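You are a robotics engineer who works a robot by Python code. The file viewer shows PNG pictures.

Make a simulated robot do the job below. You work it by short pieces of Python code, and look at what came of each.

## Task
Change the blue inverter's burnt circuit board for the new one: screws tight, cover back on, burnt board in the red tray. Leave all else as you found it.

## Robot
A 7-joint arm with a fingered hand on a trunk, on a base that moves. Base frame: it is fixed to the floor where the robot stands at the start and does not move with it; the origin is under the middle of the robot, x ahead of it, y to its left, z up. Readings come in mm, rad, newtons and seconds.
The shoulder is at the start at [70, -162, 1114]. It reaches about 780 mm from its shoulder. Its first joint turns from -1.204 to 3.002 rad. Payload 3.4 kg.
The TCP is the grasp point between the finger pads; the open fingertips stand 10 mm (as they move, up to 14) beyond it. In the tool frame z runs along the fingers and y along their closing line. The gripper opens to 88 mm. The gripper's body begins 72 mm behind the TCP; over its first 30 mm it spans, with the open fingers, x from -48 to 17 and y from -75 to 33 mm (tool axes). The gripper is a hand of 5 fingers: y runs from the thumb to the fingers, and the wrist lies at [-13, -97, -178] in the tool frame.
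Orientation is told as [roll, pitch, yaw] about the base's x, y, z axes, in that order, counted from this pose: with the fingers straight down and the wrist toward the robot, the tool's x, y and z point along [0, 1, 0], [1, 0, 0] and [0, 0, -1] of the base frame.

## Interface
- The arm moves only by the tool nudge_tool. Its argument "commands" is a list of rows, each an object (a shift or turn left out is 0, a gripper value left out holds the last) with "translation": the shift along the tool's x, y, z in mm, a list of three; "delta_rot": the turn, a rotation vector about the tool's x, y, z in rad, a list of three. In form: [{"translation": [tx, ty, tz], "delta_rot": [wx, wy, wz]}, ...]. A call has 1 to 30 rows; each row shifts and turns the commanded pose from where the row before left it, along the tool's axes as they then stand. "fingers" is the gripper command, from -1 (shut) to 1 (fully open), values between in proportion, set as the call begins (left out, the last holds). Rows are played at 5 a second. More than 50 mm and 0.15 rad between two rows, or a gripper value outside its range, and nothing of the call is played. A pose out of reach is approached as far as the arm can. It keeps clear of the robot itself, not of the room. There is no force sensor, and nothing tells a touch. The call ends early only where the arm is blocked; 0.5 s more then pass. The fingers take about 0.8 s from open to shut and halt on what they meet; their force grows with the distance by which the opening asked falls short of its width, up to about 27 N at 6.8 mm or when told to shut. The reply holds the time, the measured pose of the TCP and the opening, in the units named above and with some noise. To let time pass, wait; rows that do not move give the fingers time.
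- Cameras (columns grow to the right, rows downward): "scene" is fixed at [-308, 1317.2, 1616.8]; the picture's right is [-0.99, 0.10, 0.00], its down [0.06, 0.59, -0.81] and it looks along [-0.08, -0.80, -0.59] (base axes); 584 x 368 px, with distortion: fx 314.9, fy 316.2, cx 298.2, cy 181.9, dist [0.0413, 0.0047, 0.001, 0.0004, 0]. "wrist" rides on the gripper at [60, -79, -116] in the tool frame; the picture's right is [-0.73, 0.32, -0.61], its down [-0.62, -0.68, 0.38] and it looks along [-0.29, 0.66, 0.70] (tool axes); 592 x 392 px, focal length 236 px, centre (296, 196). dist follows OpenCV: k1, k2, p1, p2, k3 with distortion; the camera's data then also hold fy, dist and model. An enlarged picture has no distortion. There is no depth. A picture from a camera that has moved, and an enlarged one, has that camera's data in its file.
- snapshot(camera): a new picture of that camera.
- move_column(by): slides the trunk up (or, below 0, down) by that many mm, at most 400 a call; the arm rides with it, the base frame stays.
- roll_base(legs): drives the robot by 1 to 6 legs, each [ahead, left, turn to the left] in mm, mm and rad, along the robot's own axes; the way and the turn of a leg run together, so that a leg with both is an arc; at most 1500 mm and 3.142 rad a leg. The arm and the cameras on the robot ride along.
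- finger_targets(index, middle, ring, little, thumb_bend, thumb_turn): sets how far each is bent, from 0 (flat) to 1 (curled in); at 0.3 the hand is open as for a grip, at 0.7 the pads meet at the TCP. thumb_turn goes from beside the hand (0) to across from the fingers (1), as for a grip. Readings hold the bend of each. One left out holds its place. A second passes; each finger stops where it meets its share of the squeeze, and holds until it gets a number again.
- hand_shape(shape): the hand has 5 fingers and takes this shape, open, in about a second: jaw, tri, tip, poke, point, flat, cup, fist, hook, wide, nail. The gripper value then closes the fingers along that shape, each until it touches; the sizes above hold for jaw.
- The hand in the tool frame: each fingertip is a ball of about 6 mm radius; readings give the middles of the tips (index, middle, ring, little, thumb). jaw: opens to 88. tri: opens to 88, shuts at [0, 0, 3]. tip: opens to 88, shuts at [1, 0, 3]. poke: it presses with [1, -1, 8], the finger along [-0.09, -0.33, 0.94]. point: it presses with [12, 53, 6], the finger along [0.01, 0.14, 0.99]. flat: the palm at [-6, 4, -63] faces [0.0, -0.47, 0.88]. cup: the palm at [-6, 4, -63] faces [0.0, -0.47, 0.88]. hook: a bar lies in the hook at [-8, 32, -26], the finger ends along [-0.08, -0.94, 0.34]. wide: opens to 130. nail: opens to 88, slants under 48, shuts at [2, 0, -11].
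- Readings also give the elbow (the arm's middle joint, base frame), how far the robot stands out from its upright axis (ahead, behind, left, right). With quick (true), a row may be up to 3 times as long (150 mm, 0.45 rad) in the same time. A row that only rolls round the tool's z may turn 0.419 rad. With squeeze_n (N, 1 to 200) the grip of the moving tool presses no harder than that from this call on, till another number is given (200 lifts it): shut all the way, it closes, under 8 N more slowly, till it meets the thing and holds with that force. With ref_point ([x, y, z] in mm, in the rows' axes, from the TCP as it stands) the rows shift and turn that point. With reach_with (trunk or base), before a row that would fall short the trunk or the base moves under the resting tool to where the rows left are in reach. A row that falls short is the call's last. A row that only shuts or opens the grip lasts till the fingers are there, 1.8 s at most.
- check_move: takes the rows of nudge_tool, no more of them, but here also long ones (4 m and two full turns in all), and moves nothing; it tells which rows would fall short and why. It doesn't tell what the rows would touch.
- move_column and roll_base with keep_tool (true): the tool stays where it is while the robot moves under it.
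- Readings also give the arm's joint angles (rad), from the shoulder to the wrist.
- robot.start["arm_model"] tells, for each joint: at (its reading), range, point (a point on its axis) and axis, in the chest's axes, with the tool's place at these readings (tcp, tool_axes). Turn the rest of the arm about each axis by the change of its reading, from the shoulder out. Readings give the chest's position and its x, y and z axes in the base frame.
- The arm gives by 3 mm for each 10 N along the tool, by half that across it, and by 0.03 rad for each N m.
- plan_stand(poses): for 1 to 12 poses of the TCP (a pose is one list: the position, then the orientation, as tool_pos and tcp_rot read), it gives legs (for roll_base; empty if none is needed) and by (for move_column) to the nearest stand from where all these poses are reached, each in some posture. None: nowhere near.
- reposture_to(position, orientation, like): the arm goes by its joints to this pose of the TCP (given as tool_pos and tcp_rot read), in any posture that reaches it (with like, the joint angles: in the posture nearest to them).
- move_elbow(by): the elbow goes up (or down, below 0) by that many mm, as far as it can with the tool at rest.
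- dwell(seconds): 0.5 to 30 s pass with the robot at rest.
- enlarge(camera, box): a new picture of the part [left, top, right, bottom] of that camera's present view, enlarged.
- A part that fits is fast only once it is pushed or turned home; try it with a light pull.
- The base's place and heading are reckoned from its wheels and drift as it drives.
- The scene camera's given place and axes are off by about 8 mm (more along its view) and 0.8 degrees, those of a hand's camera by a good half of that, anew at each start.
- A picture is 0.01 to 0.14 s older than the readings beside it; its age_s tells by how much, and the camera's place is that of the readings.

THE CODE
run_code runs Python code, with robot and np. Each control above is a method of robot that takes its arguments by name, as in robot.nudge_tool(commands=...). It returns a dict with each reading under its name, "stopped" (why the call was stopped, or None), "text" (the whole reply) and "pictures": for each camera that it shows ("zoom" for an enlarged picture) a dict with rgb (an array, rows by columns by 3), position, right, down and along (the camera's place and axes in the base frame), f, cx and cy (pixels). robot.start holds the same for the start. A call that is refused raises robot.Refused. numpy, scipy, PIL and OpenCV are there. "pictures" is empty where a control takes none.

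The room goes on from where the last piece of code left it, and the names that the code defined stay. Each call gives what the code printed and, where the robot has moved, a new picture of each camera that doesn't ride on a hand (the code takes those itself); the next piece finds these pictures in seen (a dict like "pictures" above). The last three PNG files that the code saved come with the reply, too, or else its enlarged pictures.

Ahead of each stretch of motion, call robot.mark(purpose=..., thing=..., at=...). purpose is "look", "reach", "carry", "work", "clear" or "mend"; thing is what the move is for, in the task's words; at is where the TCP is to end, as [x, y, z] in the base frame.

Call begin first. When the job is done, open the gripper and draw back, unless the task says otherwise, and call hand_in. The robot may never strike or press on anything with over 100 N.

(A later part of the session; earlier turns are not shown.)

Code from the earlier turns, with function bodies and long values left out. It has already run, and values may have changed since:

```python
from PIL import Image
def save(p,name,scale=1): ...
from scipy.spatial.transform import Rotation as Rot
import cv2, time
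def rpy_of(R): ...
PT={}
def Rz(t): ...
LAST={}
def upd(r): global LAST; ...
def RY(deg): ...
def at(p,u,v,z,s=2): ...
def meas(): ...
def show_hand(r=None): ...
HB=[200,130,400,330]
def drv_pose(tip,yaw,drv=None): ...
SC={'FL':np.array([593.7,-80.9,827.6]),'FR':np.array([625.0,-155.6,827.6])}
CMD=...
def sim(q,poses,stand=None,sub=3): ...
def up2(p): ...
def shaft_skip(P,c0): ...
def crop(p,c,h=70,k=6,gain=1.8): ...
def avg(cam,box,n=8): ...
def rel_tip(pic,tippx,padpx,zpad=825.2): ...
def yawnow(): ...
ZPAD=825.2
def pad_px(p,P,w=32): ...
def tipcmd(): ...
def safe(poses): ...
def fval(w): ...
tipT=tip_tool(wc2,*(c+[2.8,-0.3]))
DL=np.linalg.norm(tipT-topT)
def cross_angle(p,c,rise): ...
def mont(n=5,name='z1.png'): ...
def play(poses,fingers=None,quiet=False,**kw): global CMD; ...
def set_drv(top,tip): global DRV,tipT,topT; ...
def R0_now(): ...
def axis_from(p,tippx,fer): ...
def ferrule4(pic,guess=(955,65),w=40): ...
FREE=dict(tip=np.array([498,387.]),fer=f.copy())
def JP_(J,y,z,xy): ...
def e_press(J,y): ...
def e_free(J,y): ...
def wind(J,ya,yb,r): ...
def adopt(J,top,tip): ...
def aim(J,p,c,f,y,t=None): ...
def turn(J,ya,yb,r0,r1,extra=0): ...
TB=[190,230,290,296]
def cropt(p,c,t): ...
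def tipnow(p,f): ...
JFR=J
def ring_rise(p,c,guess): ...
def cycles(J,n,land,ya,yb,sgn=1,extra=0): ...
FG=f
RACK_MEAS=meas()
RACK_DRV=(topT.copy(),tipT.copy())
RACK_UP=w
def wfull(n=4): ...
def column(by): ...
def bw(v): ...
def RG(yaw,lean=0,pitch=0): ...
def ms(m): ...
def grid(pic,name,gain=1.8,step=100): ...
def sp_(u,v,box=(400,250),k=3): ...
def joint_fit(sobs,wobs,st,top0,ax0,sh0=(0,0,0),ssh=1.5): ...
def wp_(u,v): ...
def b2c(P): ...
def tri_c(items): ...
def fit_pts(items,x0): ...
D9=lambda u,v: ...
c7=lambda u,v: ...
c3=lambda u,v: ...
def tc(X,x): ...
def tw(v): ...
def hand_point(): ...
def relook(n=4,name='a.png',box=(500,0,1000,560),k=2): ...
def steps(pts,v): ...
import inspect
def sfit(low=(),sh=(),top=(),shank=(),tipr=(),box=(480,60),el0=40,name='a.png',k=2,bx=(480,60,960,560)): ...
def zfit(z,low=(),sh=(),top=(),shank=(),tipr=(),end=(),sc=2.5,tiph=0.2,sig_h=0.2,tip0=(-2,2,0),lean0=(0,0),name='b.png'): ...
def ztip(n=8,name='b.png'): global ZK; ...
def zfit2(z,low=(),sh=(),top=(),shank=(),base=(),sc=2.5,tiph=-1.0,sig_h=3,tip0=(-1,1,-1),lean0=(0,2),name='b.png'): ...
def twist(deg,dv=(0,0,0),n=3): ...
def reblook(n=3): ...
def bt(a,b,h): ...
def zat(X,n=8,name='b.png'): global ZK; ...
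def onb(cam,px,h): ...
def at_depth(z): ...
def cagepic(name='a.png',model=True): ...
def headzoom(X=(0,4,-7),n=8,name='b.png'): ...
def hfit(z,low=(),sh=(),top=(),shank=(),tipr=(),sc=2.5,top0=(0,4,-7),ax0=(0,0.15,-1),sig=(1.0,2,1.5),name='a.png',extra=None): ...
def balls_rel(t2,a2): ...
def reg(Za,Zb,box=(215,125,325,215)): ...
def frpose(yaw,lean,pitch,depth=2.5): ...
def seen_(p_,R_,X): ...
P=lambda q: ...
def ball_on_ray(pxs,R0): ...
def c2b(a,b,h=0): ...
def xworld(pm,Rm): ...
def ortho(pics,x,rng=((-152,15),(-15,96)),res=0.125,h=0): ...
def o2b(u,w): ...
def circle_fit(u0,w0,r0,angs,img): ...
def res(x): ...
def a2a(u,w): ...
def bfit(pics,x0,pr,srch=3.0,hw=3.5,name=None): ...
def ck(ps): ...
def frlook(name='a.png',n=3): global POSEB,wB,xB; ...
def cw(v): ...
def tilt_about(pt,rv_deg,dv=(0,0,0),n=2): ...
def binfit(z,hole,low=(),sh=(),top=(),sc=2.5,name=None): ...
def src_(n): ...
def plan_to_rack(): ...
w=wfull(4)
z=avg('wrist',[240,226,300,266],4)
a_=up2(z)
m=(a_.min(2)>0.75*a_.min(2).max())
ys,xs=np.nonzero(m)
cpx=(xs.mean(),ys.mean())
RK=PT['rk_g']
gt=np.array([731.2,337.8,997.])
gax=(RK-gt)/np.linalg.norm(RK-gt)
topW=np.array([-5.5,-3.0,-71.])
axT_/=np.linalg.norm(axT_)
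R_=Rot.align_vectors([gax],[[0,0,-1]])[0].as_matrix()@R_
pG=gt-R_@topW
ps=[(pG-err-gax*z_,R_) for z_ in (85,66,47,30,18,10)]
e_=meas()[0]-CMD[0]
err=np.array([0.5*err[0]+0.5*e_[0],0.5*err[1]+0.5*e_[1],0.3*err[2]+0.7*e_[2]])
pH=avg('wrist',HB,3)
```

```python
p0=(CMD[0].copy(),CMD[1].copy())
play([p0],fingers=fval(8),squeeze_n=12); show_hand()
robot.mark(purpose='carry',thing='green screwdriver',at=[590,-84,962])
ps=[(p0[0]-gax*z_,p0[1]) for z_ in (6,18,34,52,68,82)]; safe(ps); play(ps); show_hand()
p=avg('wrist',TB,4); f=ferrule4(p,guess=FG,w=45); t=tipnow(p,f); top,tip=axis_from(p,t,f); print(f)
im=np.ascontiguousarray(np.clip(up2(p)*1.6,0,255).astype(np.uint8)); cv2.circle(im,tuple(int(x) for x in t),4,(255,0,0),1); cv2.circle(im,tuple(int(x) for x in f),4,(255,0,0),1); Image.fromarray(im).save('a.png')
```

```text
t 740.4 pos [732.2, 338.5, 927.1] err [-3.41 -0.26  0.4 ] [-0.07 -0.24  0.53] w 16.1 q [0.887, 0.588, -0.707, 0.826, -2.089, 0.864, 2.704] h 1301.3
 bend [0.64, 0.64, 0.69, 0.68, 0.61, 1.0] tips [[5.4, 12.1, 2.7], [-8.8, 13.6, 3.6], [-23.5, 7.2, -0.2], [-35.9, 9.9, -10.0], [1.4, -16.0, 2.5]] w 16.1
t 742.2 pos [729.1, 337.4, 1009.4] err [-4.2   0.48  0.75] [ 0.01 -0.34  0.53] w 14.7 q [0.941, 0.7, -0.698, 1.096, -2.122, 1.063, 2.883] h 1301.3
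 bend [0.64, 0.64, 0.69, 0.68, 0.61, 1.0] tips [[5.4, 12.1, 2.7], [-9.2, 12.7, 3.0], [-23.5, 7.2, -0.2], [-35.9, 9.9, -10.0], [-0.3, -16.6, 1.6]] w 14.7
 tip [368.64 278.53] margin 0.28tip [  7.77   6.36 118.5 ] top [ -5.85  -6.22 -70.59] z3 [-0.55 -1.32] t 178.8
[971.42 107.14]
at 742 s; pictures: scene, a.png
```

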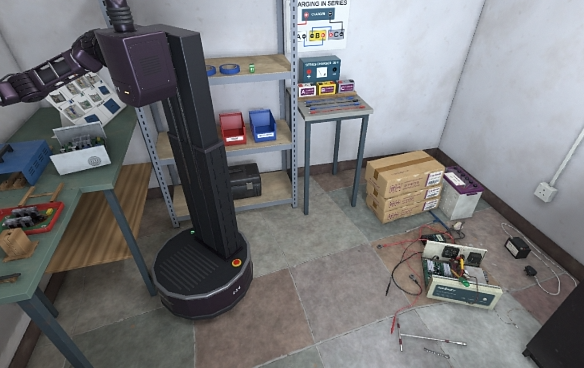

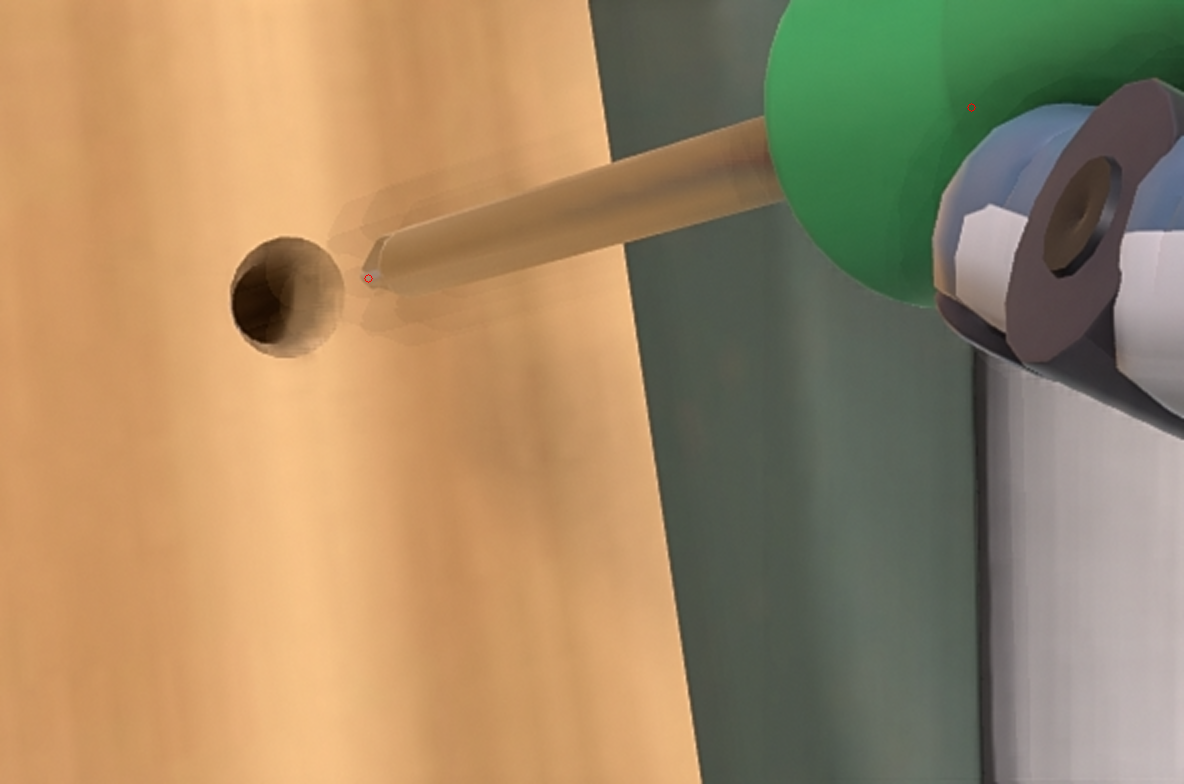

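```python
set_drv(top,tip); FREE.update(tip=t,fer=f.copy()); FG=f
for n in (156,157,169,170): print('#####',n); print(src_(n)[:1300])
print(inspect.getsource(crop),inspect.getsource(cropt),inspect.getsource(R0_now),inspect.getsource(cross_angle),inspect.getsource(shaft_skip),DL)
def tipway(keys_,n):
    """keys: (u,x,y,z,yaw) of the tip"""
    from scipy.interpolate import PchipInterpolator as PI
    K=np.array(keys_,float); F=PI(K[:,0],K[:,1:]); return [drv_pose(F(u)[:3],F(u)[3]) for u in np.arange(1,n+1)/n]
T0_=tipcmd(); print(T0_,yawnow())
Ta=np.r_[SC['FR'][:2]+cw([2.7,-0.75,0])[:2]-[3.5,0],852]
ps=tipway([(0,*T0_,66),(0.12,727,325,925,70),(0.36,690,180,942,86),(0.62,635,-40,940,88),(0.8,621,-135,915,90),(0.9,*Ta[:2],880,90),(1,*Ta,90)],22)
full=ps+[drv_pose(np.r_[Ta[:2],828],90)]
Q,E=sim(LAST['joint angles'],full); print('maxE %.1f'%E.max(),'maxdq %.2f'%abs(np.diff(Q,axis=0)).max(),Q[-1]); print(ck(full))
print(max(np.linalg.norm(b[0]-a[0]) for a,b in zip([CMD]+ps,ps)))
```

```text
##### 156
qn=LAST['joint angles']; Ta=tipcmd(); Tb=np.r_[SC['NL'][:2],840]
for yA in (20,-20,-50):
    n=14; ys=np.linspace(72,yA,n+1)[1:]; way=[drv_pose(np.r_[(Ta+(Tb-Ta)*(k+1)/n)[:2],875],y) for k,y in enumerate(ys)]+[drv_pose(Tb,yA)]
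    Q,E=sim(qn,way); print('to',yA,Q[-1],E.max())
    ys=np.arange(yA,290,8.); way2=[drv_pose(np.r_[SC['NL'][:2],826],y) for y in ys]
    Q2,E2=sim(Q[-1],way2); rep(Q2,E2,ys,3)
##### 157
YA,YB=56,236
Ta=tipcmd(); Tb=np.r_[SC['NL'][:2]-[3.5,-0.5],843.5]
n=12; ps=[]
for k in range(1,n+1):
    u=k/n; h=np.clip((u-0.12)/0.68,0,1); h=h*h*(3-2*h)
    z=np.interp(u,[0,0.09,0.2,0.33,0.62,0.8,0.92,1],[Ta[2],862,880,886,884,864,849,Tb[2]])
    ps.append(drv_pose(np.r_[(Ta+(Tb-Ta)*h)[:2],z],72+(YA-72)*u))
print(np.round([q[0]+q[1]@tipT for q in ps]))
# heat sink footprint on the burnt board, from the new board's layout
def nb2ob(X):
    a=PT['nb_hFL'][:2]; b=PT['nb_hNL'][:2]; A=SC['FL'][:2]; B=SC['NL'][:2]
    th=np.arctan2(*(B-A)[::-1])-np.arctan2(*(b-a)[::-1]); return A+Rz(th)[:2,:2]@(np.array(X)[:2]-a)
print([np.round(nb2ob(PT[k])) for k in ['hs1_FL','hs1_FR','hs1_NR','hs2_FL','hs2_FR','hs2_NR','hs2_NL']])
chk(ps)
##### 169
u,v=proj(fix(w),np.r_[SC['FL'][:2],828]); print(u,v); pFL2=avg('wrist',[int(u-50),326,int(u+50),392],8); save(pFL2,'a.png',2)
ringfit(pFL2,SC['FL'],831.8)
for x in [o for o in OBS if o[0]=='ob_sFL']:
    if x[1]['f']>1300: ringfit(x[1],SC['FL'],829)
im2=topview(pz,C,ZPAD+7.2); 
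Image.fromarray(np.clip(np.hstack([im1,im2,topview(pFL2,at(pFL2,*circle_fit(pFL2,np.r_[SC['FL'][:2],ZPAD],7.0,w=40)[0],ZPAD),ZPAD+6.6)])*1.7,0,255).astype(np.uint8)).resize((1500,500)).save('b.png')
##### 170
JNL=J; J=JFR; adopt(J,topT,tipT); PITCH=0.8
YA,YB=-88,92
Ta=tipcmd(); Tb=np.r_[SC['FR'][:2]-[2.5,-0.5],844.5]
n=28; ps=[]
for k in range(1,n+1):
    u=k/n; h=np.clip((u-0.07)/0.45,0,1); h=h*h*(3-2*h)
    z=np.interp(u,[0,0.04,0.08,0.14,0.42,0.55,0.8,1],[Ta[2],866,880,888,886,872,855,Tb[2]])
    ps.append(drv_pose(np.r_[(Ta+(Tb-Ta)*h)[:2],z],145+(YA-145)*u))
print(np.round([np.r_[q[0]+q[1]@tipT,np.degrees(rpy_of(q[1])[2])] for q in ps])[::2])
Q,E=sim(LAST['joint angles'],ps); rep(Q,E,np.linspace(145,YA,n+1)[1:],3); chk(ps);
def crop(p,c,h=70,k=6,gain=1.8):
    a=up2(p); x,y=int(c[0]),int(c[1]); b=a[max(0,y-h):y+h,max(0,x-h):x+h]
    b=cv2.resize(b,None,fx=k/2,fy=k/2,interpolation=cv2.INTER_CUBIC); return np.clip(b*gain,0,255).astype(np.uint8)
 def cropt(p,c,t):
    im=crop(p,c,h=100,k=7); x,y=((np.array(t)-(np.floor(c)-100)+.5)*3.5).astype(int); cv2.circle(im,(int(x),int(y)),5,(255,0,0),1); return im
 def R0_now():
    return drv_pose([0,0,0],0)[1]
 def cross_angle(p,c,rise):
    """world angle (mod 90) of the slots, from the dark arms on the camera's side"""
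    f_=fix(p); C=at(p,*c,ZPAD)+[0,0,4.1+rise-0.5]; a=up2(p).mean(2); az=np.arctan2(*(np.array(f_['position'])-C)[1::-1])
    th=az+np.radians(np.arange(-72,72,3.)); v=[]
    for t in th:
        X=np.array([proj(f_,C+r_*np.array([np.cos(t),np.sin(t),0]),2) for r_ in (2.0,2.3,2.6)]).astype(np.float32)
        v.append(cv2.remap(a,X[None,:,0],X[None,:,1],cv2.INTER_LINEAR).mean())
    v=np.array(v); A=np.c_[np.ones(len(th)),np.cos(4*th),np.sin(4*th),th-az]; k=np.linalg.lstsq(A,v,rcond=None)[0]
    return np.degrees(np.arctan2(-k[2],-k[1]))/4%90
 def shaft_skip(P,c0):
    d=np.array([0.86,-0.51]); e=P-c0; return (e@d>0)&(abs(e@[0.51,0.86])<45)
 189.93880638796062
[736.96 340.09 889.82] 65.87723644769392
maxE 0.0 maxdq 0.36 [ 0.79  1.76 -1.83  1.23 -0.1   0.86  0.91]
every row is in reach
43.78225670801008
at 742 s; pictures: scene
```

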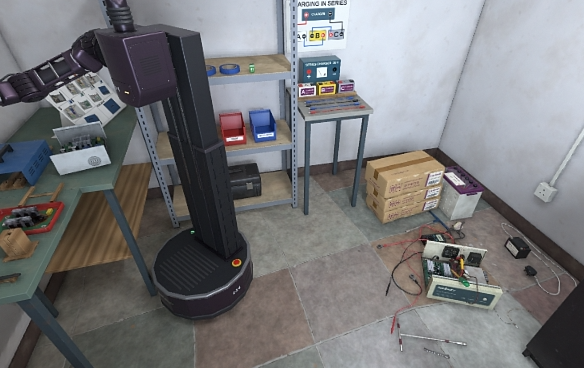

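```python
robot.mark(purpose='reach',thing='far right screw',at=[float(x) for x in ps[-1][0]])
safe(ps); play(ps); show_hand()
J=JFR; J['tipT']=tipT.copy(); J['R0']=R0_now(); RISE=3.2; CS=[]
p=avg('wrist',TB,4); f=ferrule4(p,guess=FG,w=25); FG=f; t=tipnow(p,f); c,_,_=pad_px(p,J['P'],w=45); print(c,f,rel_tip(p,t,c))
im=np.ascontiguousarray(np.clip(up2(p)*1.8,0,255).astype(np.uint8))
for q in (t,c,f): cv2.circle(im,tuple(int(x) for x in q),4,(255,0,0),1)
Image.fromarray(im).save('a.png')
```

```text
t 747.5 pos [622.5, -153.4, 967.9] err [ 0.82 -1.44 -2.95] [ 0.25 -0.75  0.88] w 15.0 q [0.744, 1.806, -1.735, 1.274, -0.138, 0.878, 0.932] h 1302.6
 bend [0.65, 0.64, 0.69, 0.69, 0.61, 1.0] tips [[4.8, 11.2, 2.4], [-8.2, 13.4, 2.8], [-23.5, 7.2, -0.2], [-35.9, 9.9, -10.0], [-0.3, -16.6, 1.6]] w 15.0
 tip [364.89 283.78] margin 0.32[229.11 286.82] [966.92 110.64] [ 3.81 -0.05 23.51]
at 748 s; pictures: scene, a.png
```

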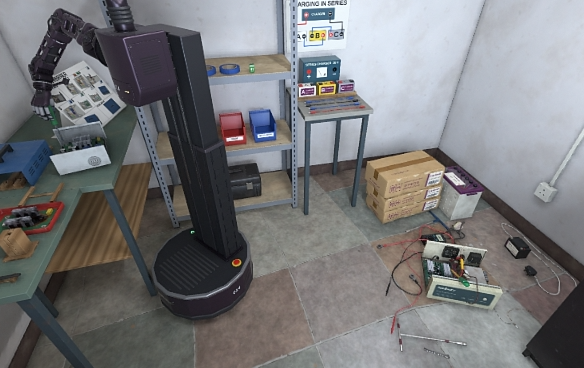

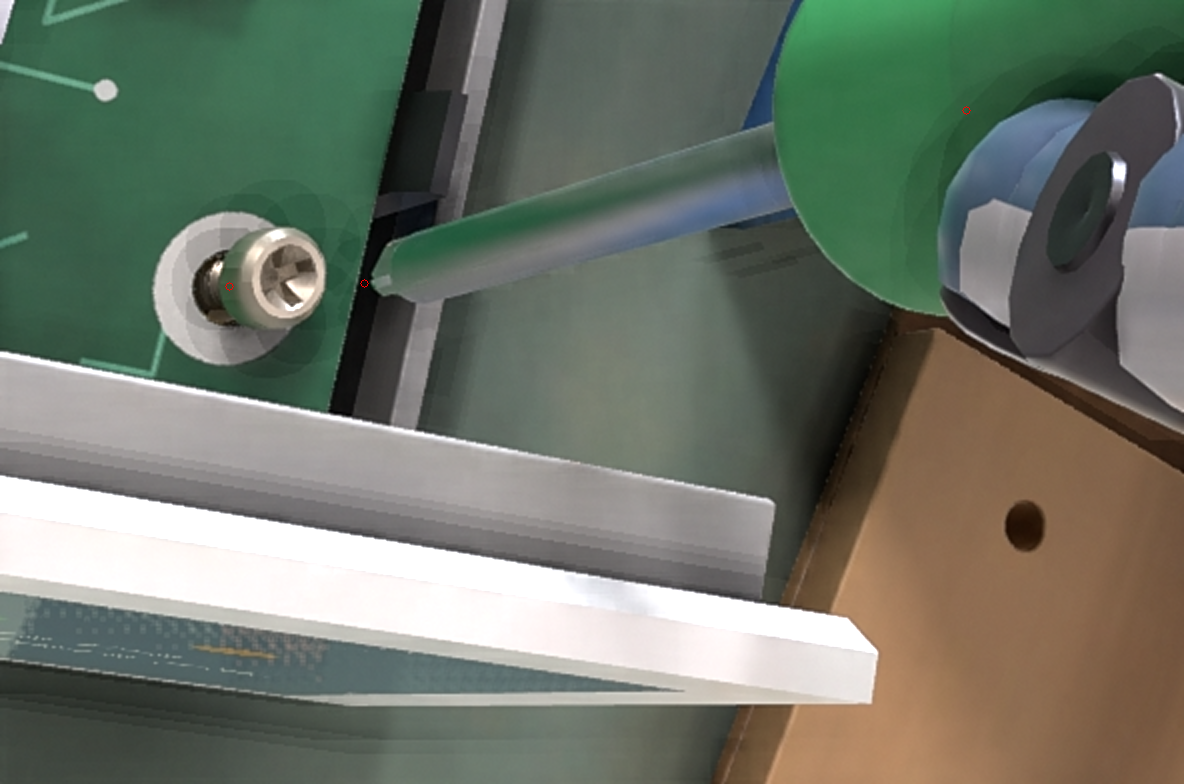

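```python
t=np.array([377,283.]); top,tip=axis_from(p,t,f); adopt(J,top,tip); FREE.update(tip=t,fer=f.copy())
Cp=at(p,*c,ZPAD); Hd=at(p,289,277,ZPAD+6.8); print('head vs pad',Hd-Cp); r_=rel_tip(p,t,c); print(r_)
dv=np.r_[(Hd-Cp)[:2]*0.9,10]-r_; Tn=tipcmd(); YA=90
ps=[(Tn+dv*[f2,f2,f_]-Rz(np.radians(YA))@J['R0']@tipT,Rz(np.radians(YA))@J['R0']) for f_,f2 in ((0.35,0.6),(0.75,1),(1,1))]; safe(ps); play(ps)
def peek(name='a.png',h=110,k=8):
    global FG
    p=avg('wrist',TB,5); f=ferrule4(p,guess=FG,w=25); FG=f; t=tipnow(p,f); c,_,_=pad_px(p,J['P'],w=45); print(' pad',c,'fer',f,'rel',rel_tip(p,t,c),'origin',np.floor(c)-h,'scale',k/2)
    im=np.ascontiguousarray(crop(p,c,h=h,k=k))
    for q in (t,c): cv2.circle(im,tuple(int(x) for x in (q-(np.floor(c)-h)+.5)*k/2),5,(255,0,0),1)
    Image.fromarray(im).save(name); return p,c,f,t
p,c,f,t=peek()
```

```text
tip [  6.93   6.44 118.5 ] top [ -4.66  -7.13 -70.66] z3 [-0.15 -1.84] t 178.5
head vs pad [2.33 1.8  6.8 ]
[ 4.67  0.61 23.54]
t 748.6 pos [622.0, -152.7, 954.3] err [ 1.62 -2.37 -3.01] [ 0.26 -0.73  0.88] w 15.0 q [0.738, 1.77, -1.759, 1.248, -0.115, 0.867, 0.915] h 1302.6
 tip [376.25 281.62] margin 0.15 pad [301.08 288.72] fer [966.42 110.39] rel [2.63 1.26 9.82] origin [191. 178.] scale 4.0
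at 749 s; pictures: scene, a.png
```

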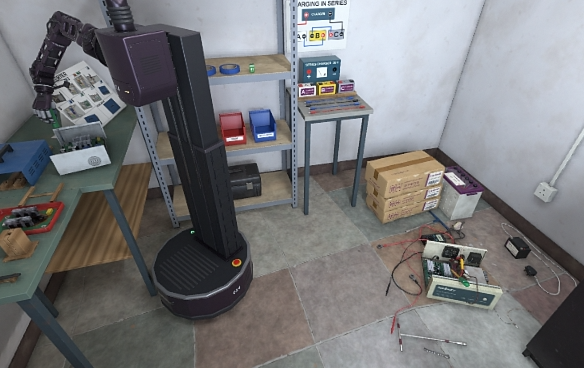

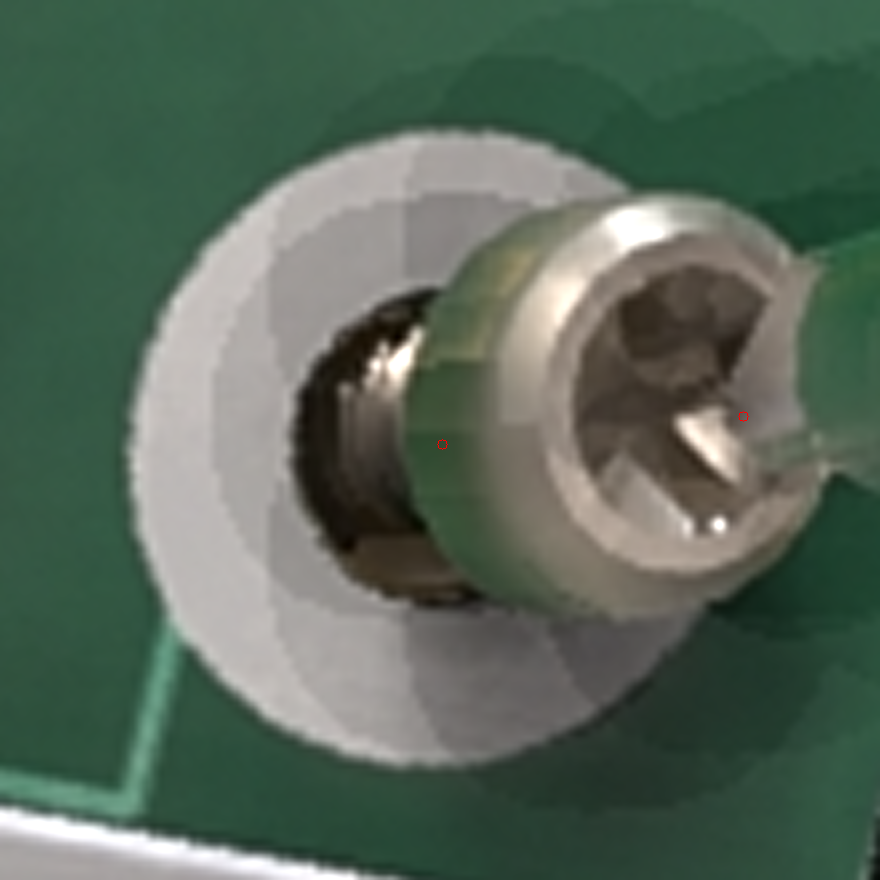

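```python
def relway(r_,pts):
    Tn=tipcmd(); R_=CMD[1].copy(); return [(Tn+np.array(q,float)-r_-R_@tipT,R_) for q in pts]
r_=rel_tip(p,t,c)
robot.mark(purpose='work',thing='far right screw',at=[float(x) for x in relway(r_,[(0,0,0)])[0][0]])
ps=relway(r_,[(2.4,1.6,7.5),(2.3,1.6,5.6),(1.5,1.1,5.0),(0.6,0.4,4.5),(-0.1,-0.1,4.0),(-0.3,-0.2,2.8)]); safe(ps); play(ps)
p,c,f,t=peek(); print(ring_rise(p,c,3.2))
```

```text
t 750.1 pos [619.9, -153.2, 948.8] err [ 2.45 -1.41 -1.49] [ 0.32 -0.96  0.83] w 15.4 q [0.742, 1.763, -1.785, 1.243, -0.084, 0.862, 0.881] h 1303.0
 tip [393.12 292.38] margin 0.09 pad [357.29 283.61] fer [985.67 112.89] rel [ 1.61 -0.5   5.4 ] origin [247. 173.] scale 4.0
(np.float64(3.2158060231877243), np.float64(0.6361421754493857))
at 750 s; pictures: scene, a.png
```

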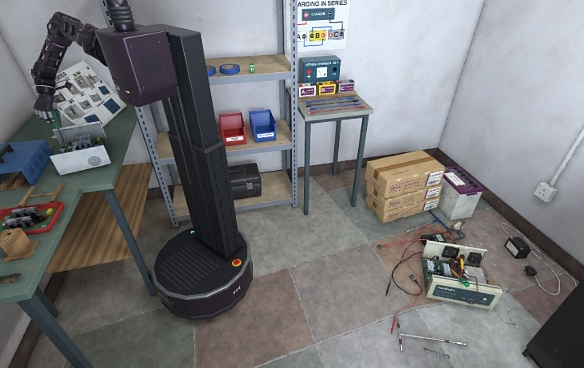

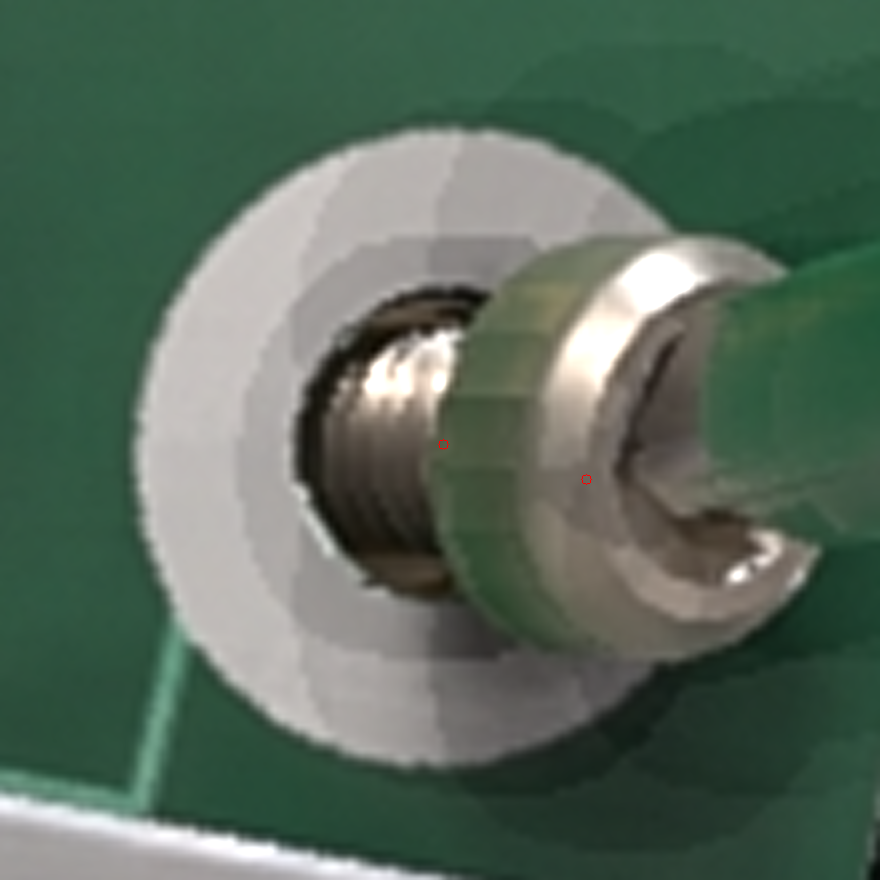

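```python
def nudge_(pts):
    C0=CMD[0].copy(); R_=CMD[1].copy(); ps=[(C0+np.array(q,float),R_) for q in pts]; safe(ps); return play(ps)
nudge_([(-0.2,0,0.8),(-0.6,0.1,1.4),(-1.2,0.2,1.6)])
p,c,f,t=peek(); print(ring_rise(p,c,3.2))
```

```text
t 750.9 pos [619.4, -152.9, 950.2] err [ 3.15 -1.31 -1.69] [ 0.32 -1.02  0.84] w 15.4 q [0.74, 1.77, -1.782, 1.257, -0.089, 0.853, 0.885] h 1302.9
 tip [414.25 300.5 ] margin 0.01 pad [361.21 296.45] fer [988.42 119.64] rel [2.48 0.54 6.  ] origin [251. 186.] scale 4.0
(np.float64(2.957637644240549), np.float64(0.06186263076822243))
at 751 s; pictures: scene, a.png
```

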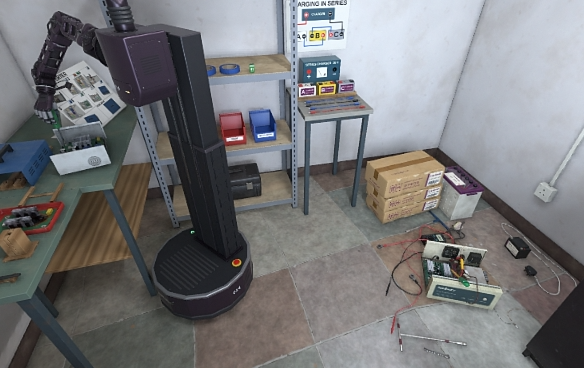

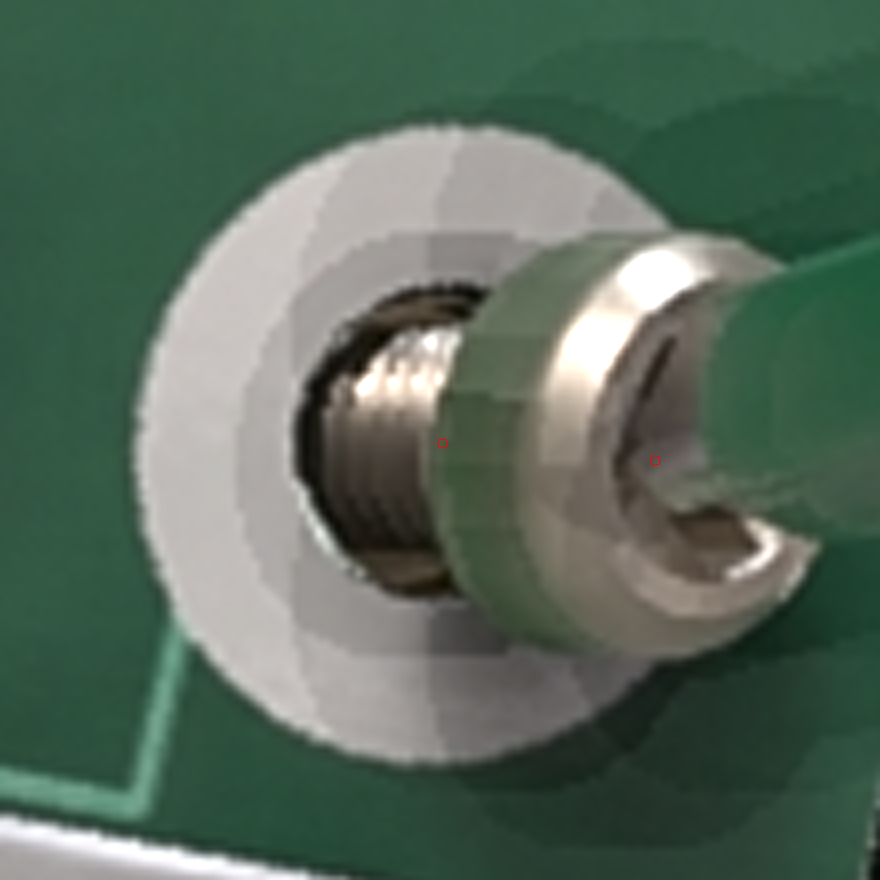

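```python
nudge_([(-0.2,0,0.8),(-0.6,0.0,1.5)])
p,c,f,t=peek(); show_hand()
```

```text
t 751.4 pos [619.4, -153.1, 950.4] err [ 3.75 -1.51 -2.99] [ 0.2  -0.84  0.83] w 15.4 q [0.74, 1.772, -1.78, 1.258, -0.091, 0.853, 0.887] h 1302.9
 tip [388.75 307.62] margin 0.02 pad [362.9  293.95] fer [987.42 118.39] rel [ 0.87 -1.58  6.21] origin [252. 183.] scale 4.0
 bend [0.66, 0.65, 0.69, 0.69, 0.61, 1.0] tips [[4.8, 11.2, 2.4], [-9.2, 12.6, 1.8], [-23.5, 7.2, -0.2], [-35.9, 9.9, -10.0], [0.3, -15.7, 1.9]] w 15.4
at 751 s; pictures: scene, a.png
```

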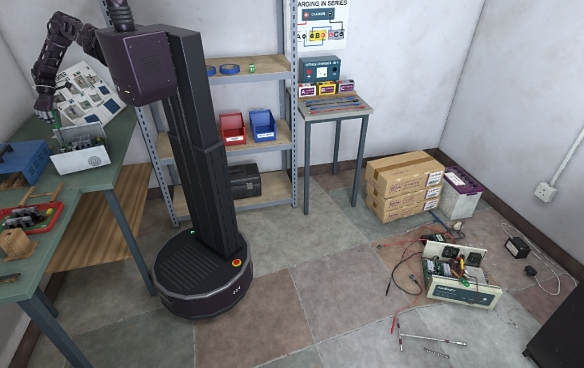

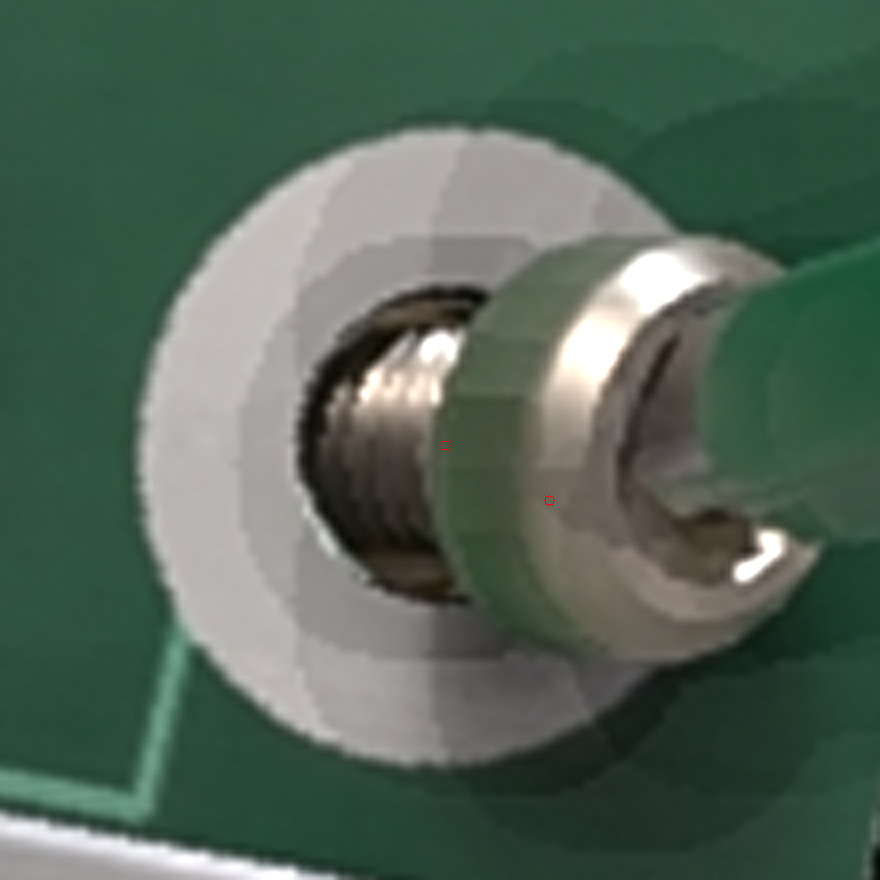

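```python
nudge_([(-0.8,0,0.4),(-1.7,-0.1,0.6),(-2.5,-0.2,0.6)])
p,c,f,t=peek(); show_hand()
```

```text
t 752.3 pos [615.0, -152.9, 950.8] err [ 1.85 -1.11 -3.19] [ 0.09 -0.9   0.95] w 15.4 q [0.737, 1.78, -1.78, 1.276, -0.093, 0.845, 0.885] h 1302.9
 tip [381.   314.88] margin 0.01 pad [394.1  311.49] fer [986.92 121.89] rel [-2.45 -2.66  5.62] origin [284. 201.] scale 4.0
 bend [0.66, 0.65, 0.69, 0.69, 0.61, 1.0] tips [[4.8, 11.2, 2.4], [-9.2, 12.6, 1.8], [-23.5, 7.2, -0.2], [-35.9, 9.9, -10.0], [0.3, -15.7, 1.9]] w 15.4
at 752 s; pictures: scene, a.png
```

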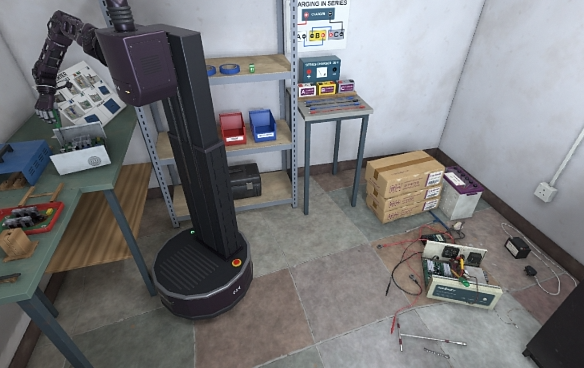

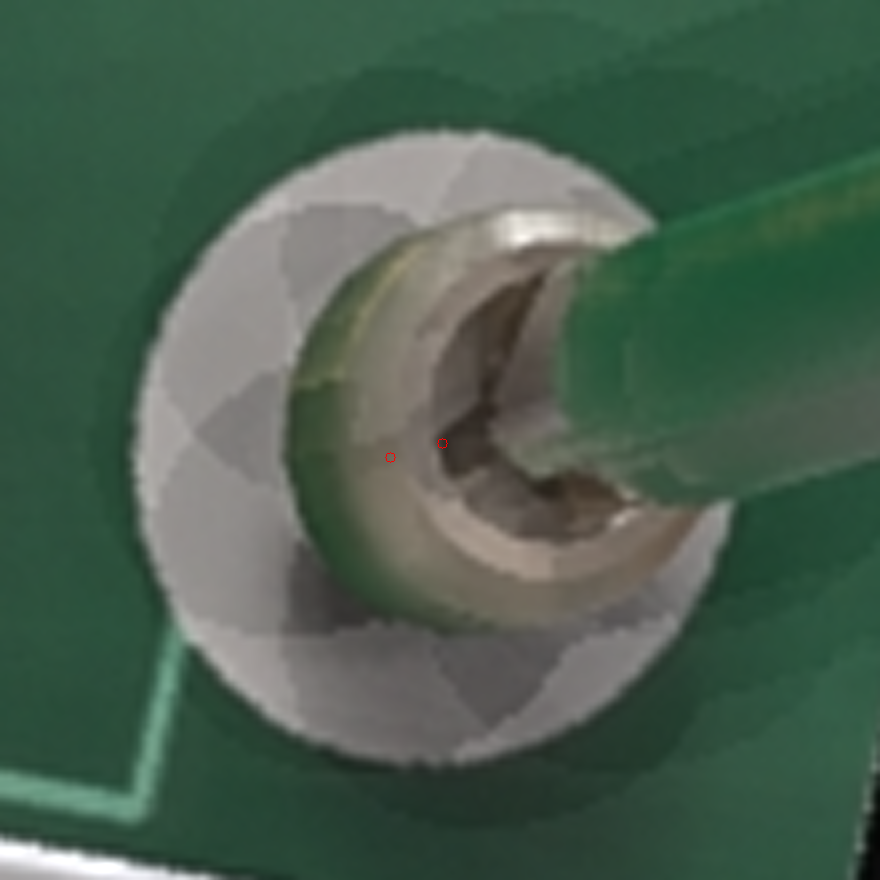

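```python
t=np.array([409,311.]); land,r_=aim(J,p,c,f,90,t=t); print(ring_rise(p,c,3.2),'cross',cross_angle(p,c,3.2),tipcmd(),J['P'][:2]-e_free(J,90),J['P'][:2]-e_press(J,90))
zt=tipcmd()[2]-(r_[2]-4.3); print('touch',zt)
J['zp']=zt-3.2-7.0; RISE=3.2
Tn=tipcmd(); Tp=land+[-0.3,-1.0]
ps=[JP_(J,90,RISE+7,land),JP_(J,90,RISE+4.5,land),JP_(J,90,RISE+2,(land+Tp)/2),JP_(J,90,RISE,Tp)]; safe(ps); play(ps)
p,c,f,t=peek(); print(ring_rise(p,c,3.2),'cross',cross_angle(p,c,3.2))
```

```text
tip [  3.2   6.  118.5] top [ -3.89  -6.41 -70.96] z3 [-1.12 -1.57] t 178.9
  rel [-0.55 -0.98  5.65] land err [ 6.05 -1.81] ztouch 830.5
(np.float64(2.435722510317987), np.float64(0.18735070757467603)) cross 44.112421547531056 [ 617.2  -154.28  835.4 ] [ 620.24 -155.21] [ 619.54 -156.86]
touch 834.0419523721292
t 753.5 pos [618.7, -153.1, 949.8] err [ 2.54 -0.46  4.08] [ 0.43 -0.95  0.77] w 15.3 q [0.731, 1.742, -1.785, 1.201, -0.077, 0.904, 0.892] h 1303.7
 tip [414.75 311.62] margin 0.35 pad [397.69 315.43] fer [995.42 123.64] rel [-0.54 -0.81  5.98] origin [287. 205.] scale 4.0
(np.float64(2.7187759980322426), np.float64(0.19315386228001422)) cross 45.39025588774916
at 754 s; pictures: scene, a.png
```

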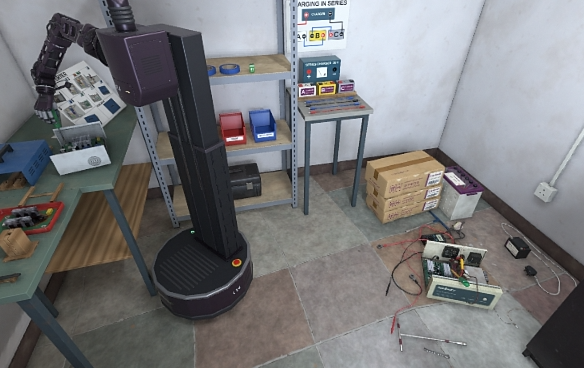

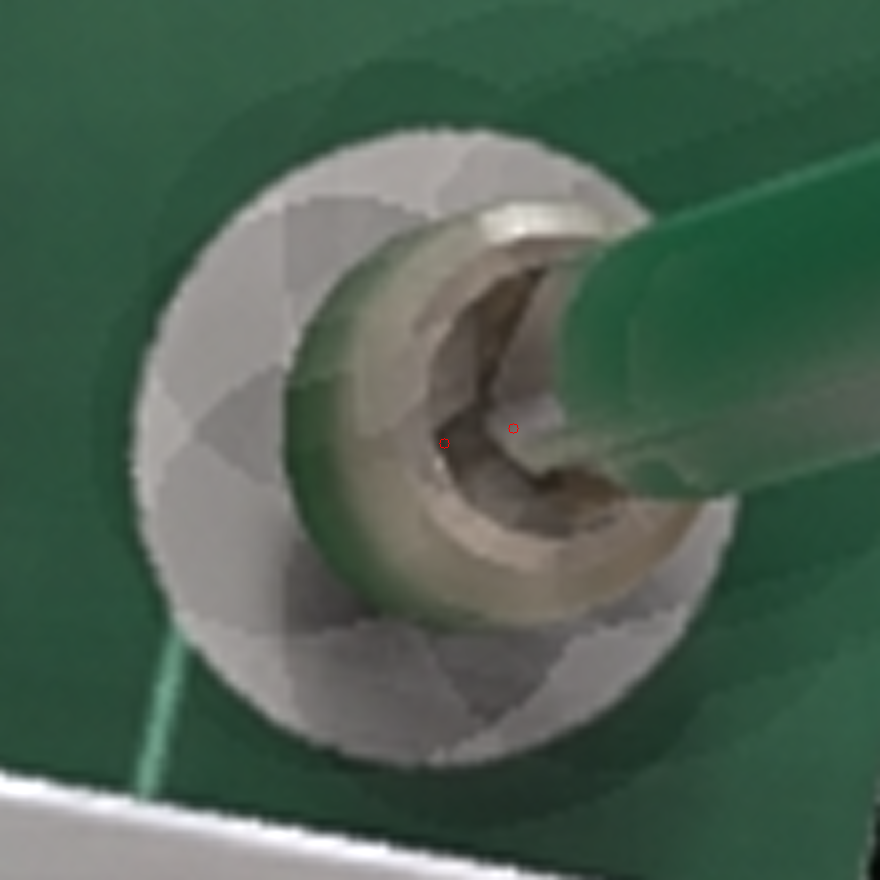

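```python
J['P']=np.array([622.4,-155.3,829.3]); J['ep']=np.array([[2.6,-0.8],[3.2,-1.0],[4.4,0.0],[4.6,0.0]])
top,tip=axis_from(p,t,f); zc=tipcmd()[2]; J['tipT']=tip.copy(); set_drv(top,tip); J['R0']=R0_now(); FREE.update(tip=t,fer=f.copy())
J['zp']-=2.0; print(J['zp'])
robot.mark(purpose='work',thing='far right screw',at=[float(x) for x in JP_(J,-88,RISE,J['P'][:2])[0]])
ps=turn(J,90,0,RISE,RISE-0.2); safe(ps); play(ps); show_hand()
p,c,f,t=peek(); print(ring_rise(p,c,3.0),'cross',cross_angle(p,c,3.0),'tip err',(meas()[0]+meas()[1]@J['tipT'])-J['P'])
```

```text
tip [  2.74   6.24 118.5 ] top [ -4.56  -6.11 -70.96] z3 [-1.71 -1.29] t 179.2
821.8419523721292
t 756.1 pos [623.0, -152.0, 948.6] err [2.72 0.81 5.09] [ 0.73 -1.08  1.12] w 15.9 q [1.211, 1.972, -2.056, 1.822, 0.532, -0.435, 1.45] h 1300.1
 bend [0.67, 0.65, 0.69, 0.69, 0.6, 1.0] tips [[5.1, 10.1, 2.7], [-10.5, 12.4, 1.9], [-23.5, 7.2, -0.2], [-35.9, 9.9, -10.0], [0.6, -15.4, 1.7]] w 15.9
 tip [388.62 305.75] margin 0.67 pad [402.39 299.03] fer [998.67 114.39] rel [-2.58  1.7   4.19] origin [292. 189.] scale 4.0
(np.float64(2.704287529744761), np.float64(0.2959722400476469)) cross 70.81906880372325 tip err [1.38 2.97 0.61]
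at 756 s; pictures: scene, a.png
```

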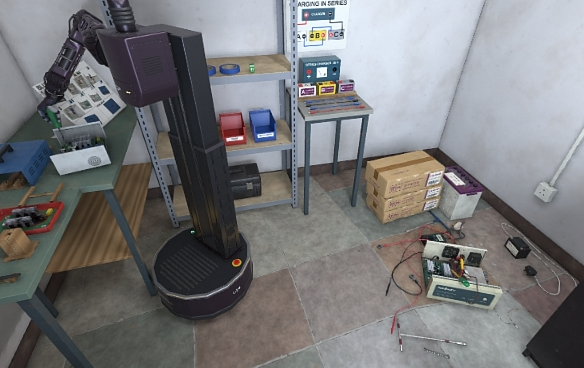

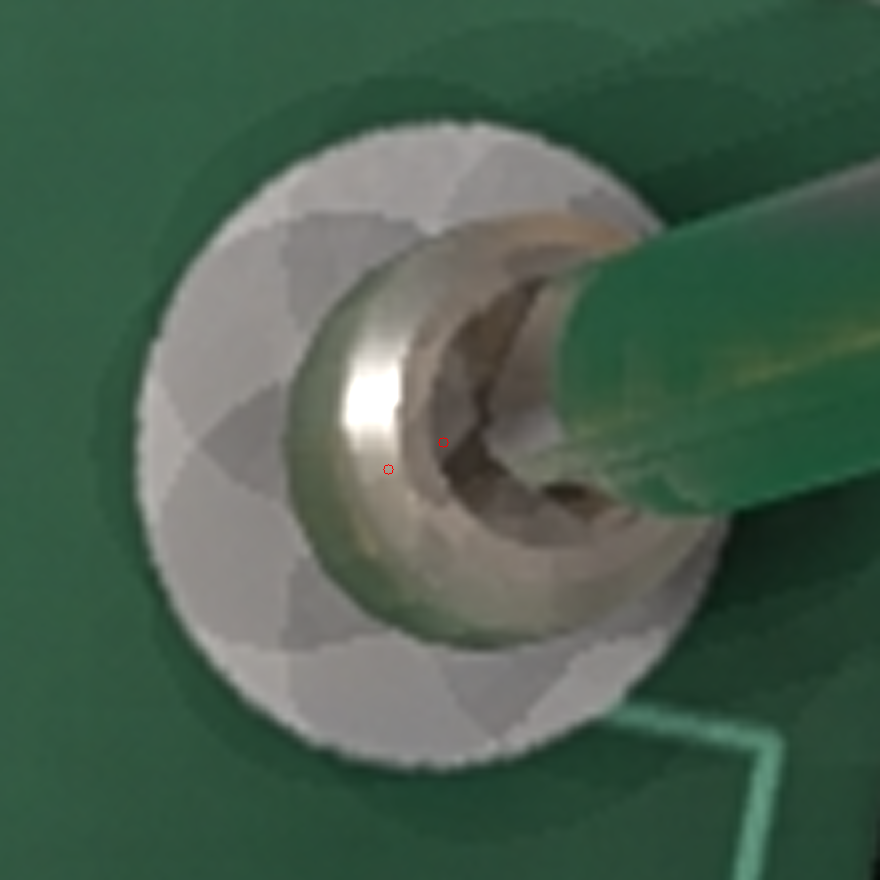

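```python
J['ey']=np.array([-90,-40,0,80,100.]); J['ep']=np.array([[3.0,0.0],[3.6,0.4],[4.2,0.9],[4.4,0.0],[4.6,0.0]]); J['ef']=np.array([[2.4,0],[2.8,0],[3.2,0],[4.2,-1.2],[4.2,-1.4]])
ps=turn(J,0,-88,RISE-0.2,RISE-0.4); safe(ps); play(ps); RISE-=0.4
p,c,f,t=peek('b.png'); print(ring_rise(p,c,RISE),'cross',cross_angle(p,c,RISE),'tip err',(meas()[0]+meas()[1]@J['tipT'])-J['P'])
J['lift']=16.0
wind(J,-88,92,RISE); show_hand()
p,c,f,t=peek(); print(ring_rise(p,c,RISE),'cross',cross_angle(p,c,RISE))
```

```text
t 758.7 pos [623.7, -157.7, 948.4] err [ 2.45 -0.96  5.09] [ 0.85 -1.14  0.84] w 15.7 q [1.421, 1.707, -2.066, 1.665, 1.108, -1.358, 2.464] h 1300.7
 tip [386.12 320.88] margin 0.24 pad [395.92 314.85] fer [997.67 127.14] rel [1.15 1.96 3.41] origin [285. 204.] scale 4.0
(np.float64(3.642204274271762), np.float64(0.21965533612574573)) cross 74.12828767377343 tip err [1.75 0.76 0.45]
t 763.8 pos [619.1, -154.9, 954.8] err [ 2.77 -2.34 -4.51] [ 0.47 -0.24  0.62] w 14.0 q [0.553, 1.761, -1.632, 1.218, -0.045, 0.93, 0.862] h 1301.8
 bend [0.66, 0.65, 0.69, 0.69, 0.62, 1.0] tips [[4.8, 11.2, 3.1], [-10.0, 12.6, 3.3], [-23.5, 7.2, -0.2], [-35.9, 9.9, -10.0], [0.7, -14.2, 2.0]] w 14.0
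 tip [435.62 294.  ] margin 0.52 pad [375.62 333.76] fer [1002.67  113.89] rel [-0.7   1.89 12.27] origin [265. 223.] scale 4.0
(np.float64(2.162779797896974), np.float64(0.33342000066887284)) cross 59.60060159946664
at 764 s; pictures: scene, b.png, a.png
```

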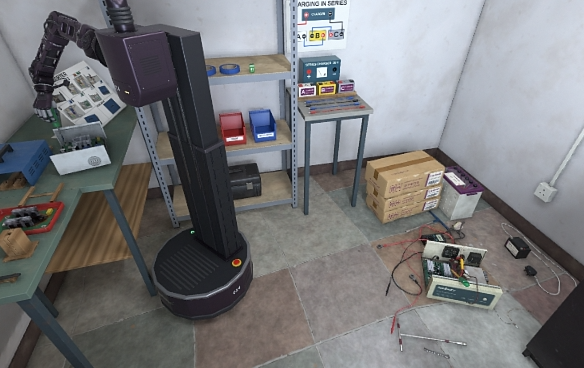

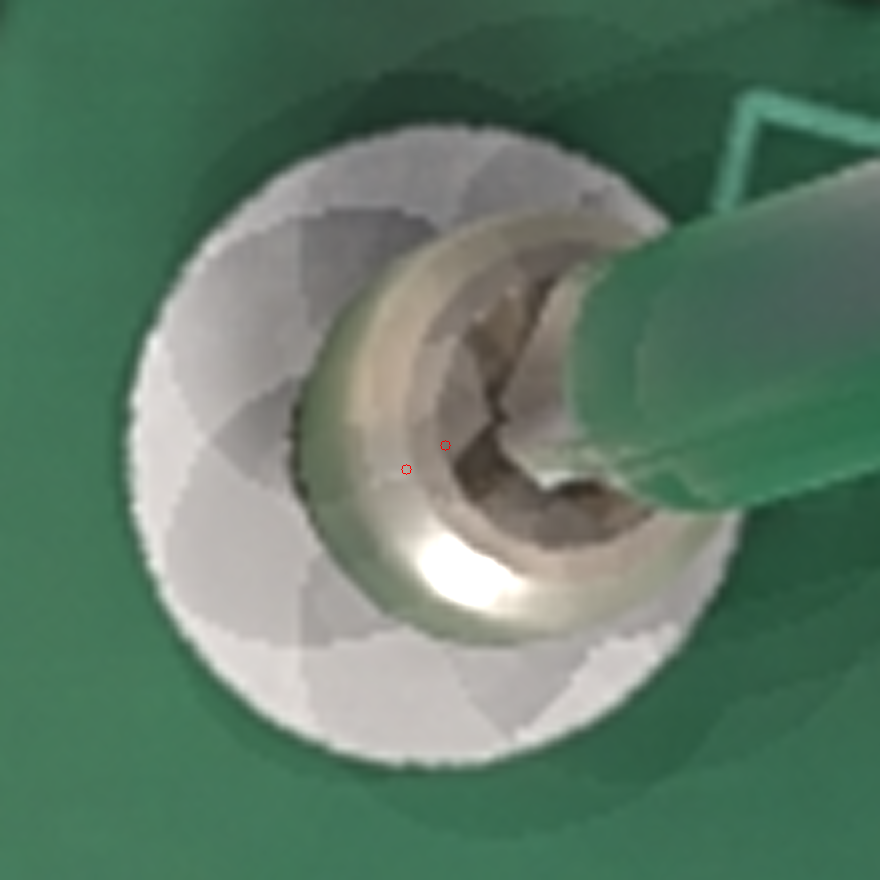

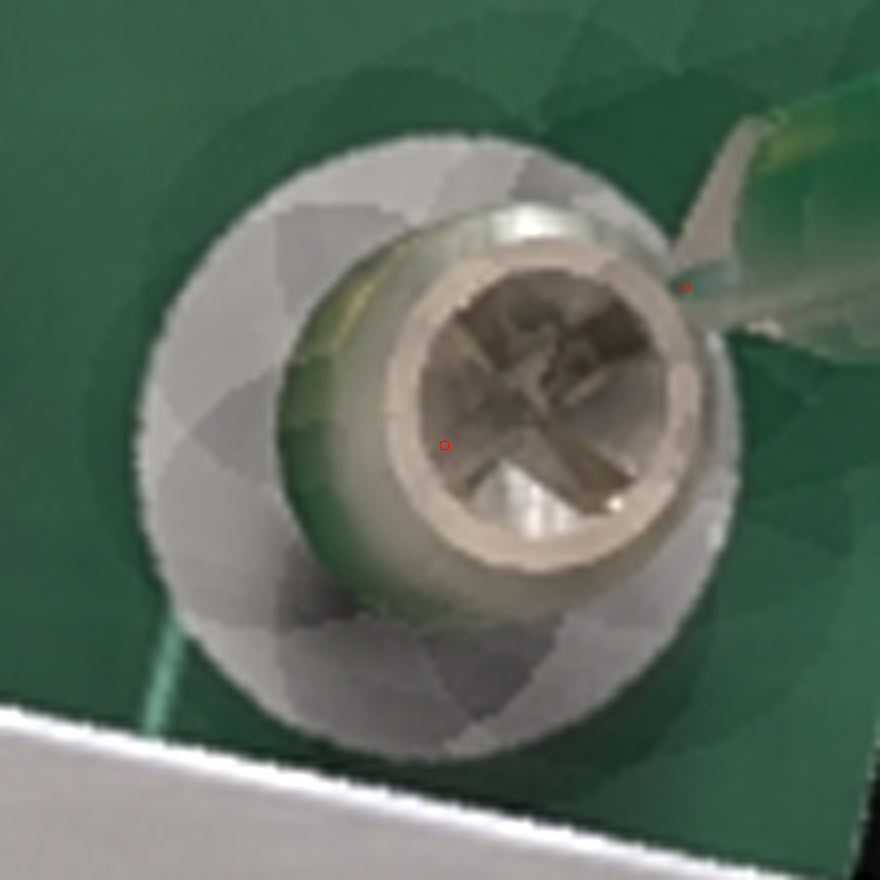

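```python
YA,YB=92,-88; J['lift']=14.5
land,r_=aim(J,p,c,f,YA,t=t); CS=[]; QUIET=True
land,r_=cycles(J,3,land,YA,YB,sgn=-1); mont(6)
```

```text
tip [  1.99   8.56 118.5 ] top [ -4.17  -6.6  -70.79] z3 [-1.77 -0.69] t 179.8
  rel [-0.7   1.89 12.27] land err [ 2.9  -1.97] ztouch 829.1
 t 769.5 errz 6.4 end fer [1014.67  119.14] err [ 0.14 -0.25]
 t 774.8 errz -3.1 RISE 2.40 yaw 92 pad [401.88 311.61] fer [1025.42  116.64] rise 0.75 ring 1.69 (0.27) cross 59 [[3.8, 10.1], [-8.7, 12.9], [1.8, -13.8]]
 tip [466.75 296.12] margin 0.95tip [ -0.51   9.98 118.5 ] top [ -4.65  -6.32 -70.75] z3 [-3.04  0.04] t 180.7
  rel [ 1.23  0.99 11.3 ] land err [ 2.86 -1.94] ztouch 828.2
 t 780.6 errz 6.9 end fer [1034.42  119.89] err [ 0.53 -1.72]
 t 785.7 errz -2.2 RISE 2.00 yaw 92 pad [432.65 324.81] fer [1039.67  121.89] rise 0.35 ring 1.24 (0.28) cross 57 [[5.1, 10.4], [-8.7, 12.9], [2.3, -13.0]]
 tip [486.12 302.  ] margin 0.77tip [ -2.3   10.54 118.5 ] top [ -4.94  -6.21 -70.74] z3 [-3.91  0.31] t 181.2
  rel [ 0.1   0.94 10.99] land err [ 2.52 -1.09] ztouch 828.1
 t 791.5 errz 5.3 end fer [1052.42  134.89] err [ 1.51 -0.01]
 t 796.8 errz -3.0 RISE 1.60 yaw 92 pad [458.2  317.72] fer [1054.17  134.64] rise 0.00 ring 0.73 (0.40) cross 58 [[5.6, 9.0], [-8.8, 12.3], [2.3, -13.0]]
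 tip [501.88 321.12] margin 1.15tip [ -4.44   9.92 118.5 ] top [ -5.33  -5.85 -70.84] z3 [-4.98  0.3 ] t 181.6
  rel [ 1.32 -0.59  8.63] land err [ 3.23 -1.31] ztouch 830.2
at 797 s; pictures: scene, z1.png
```

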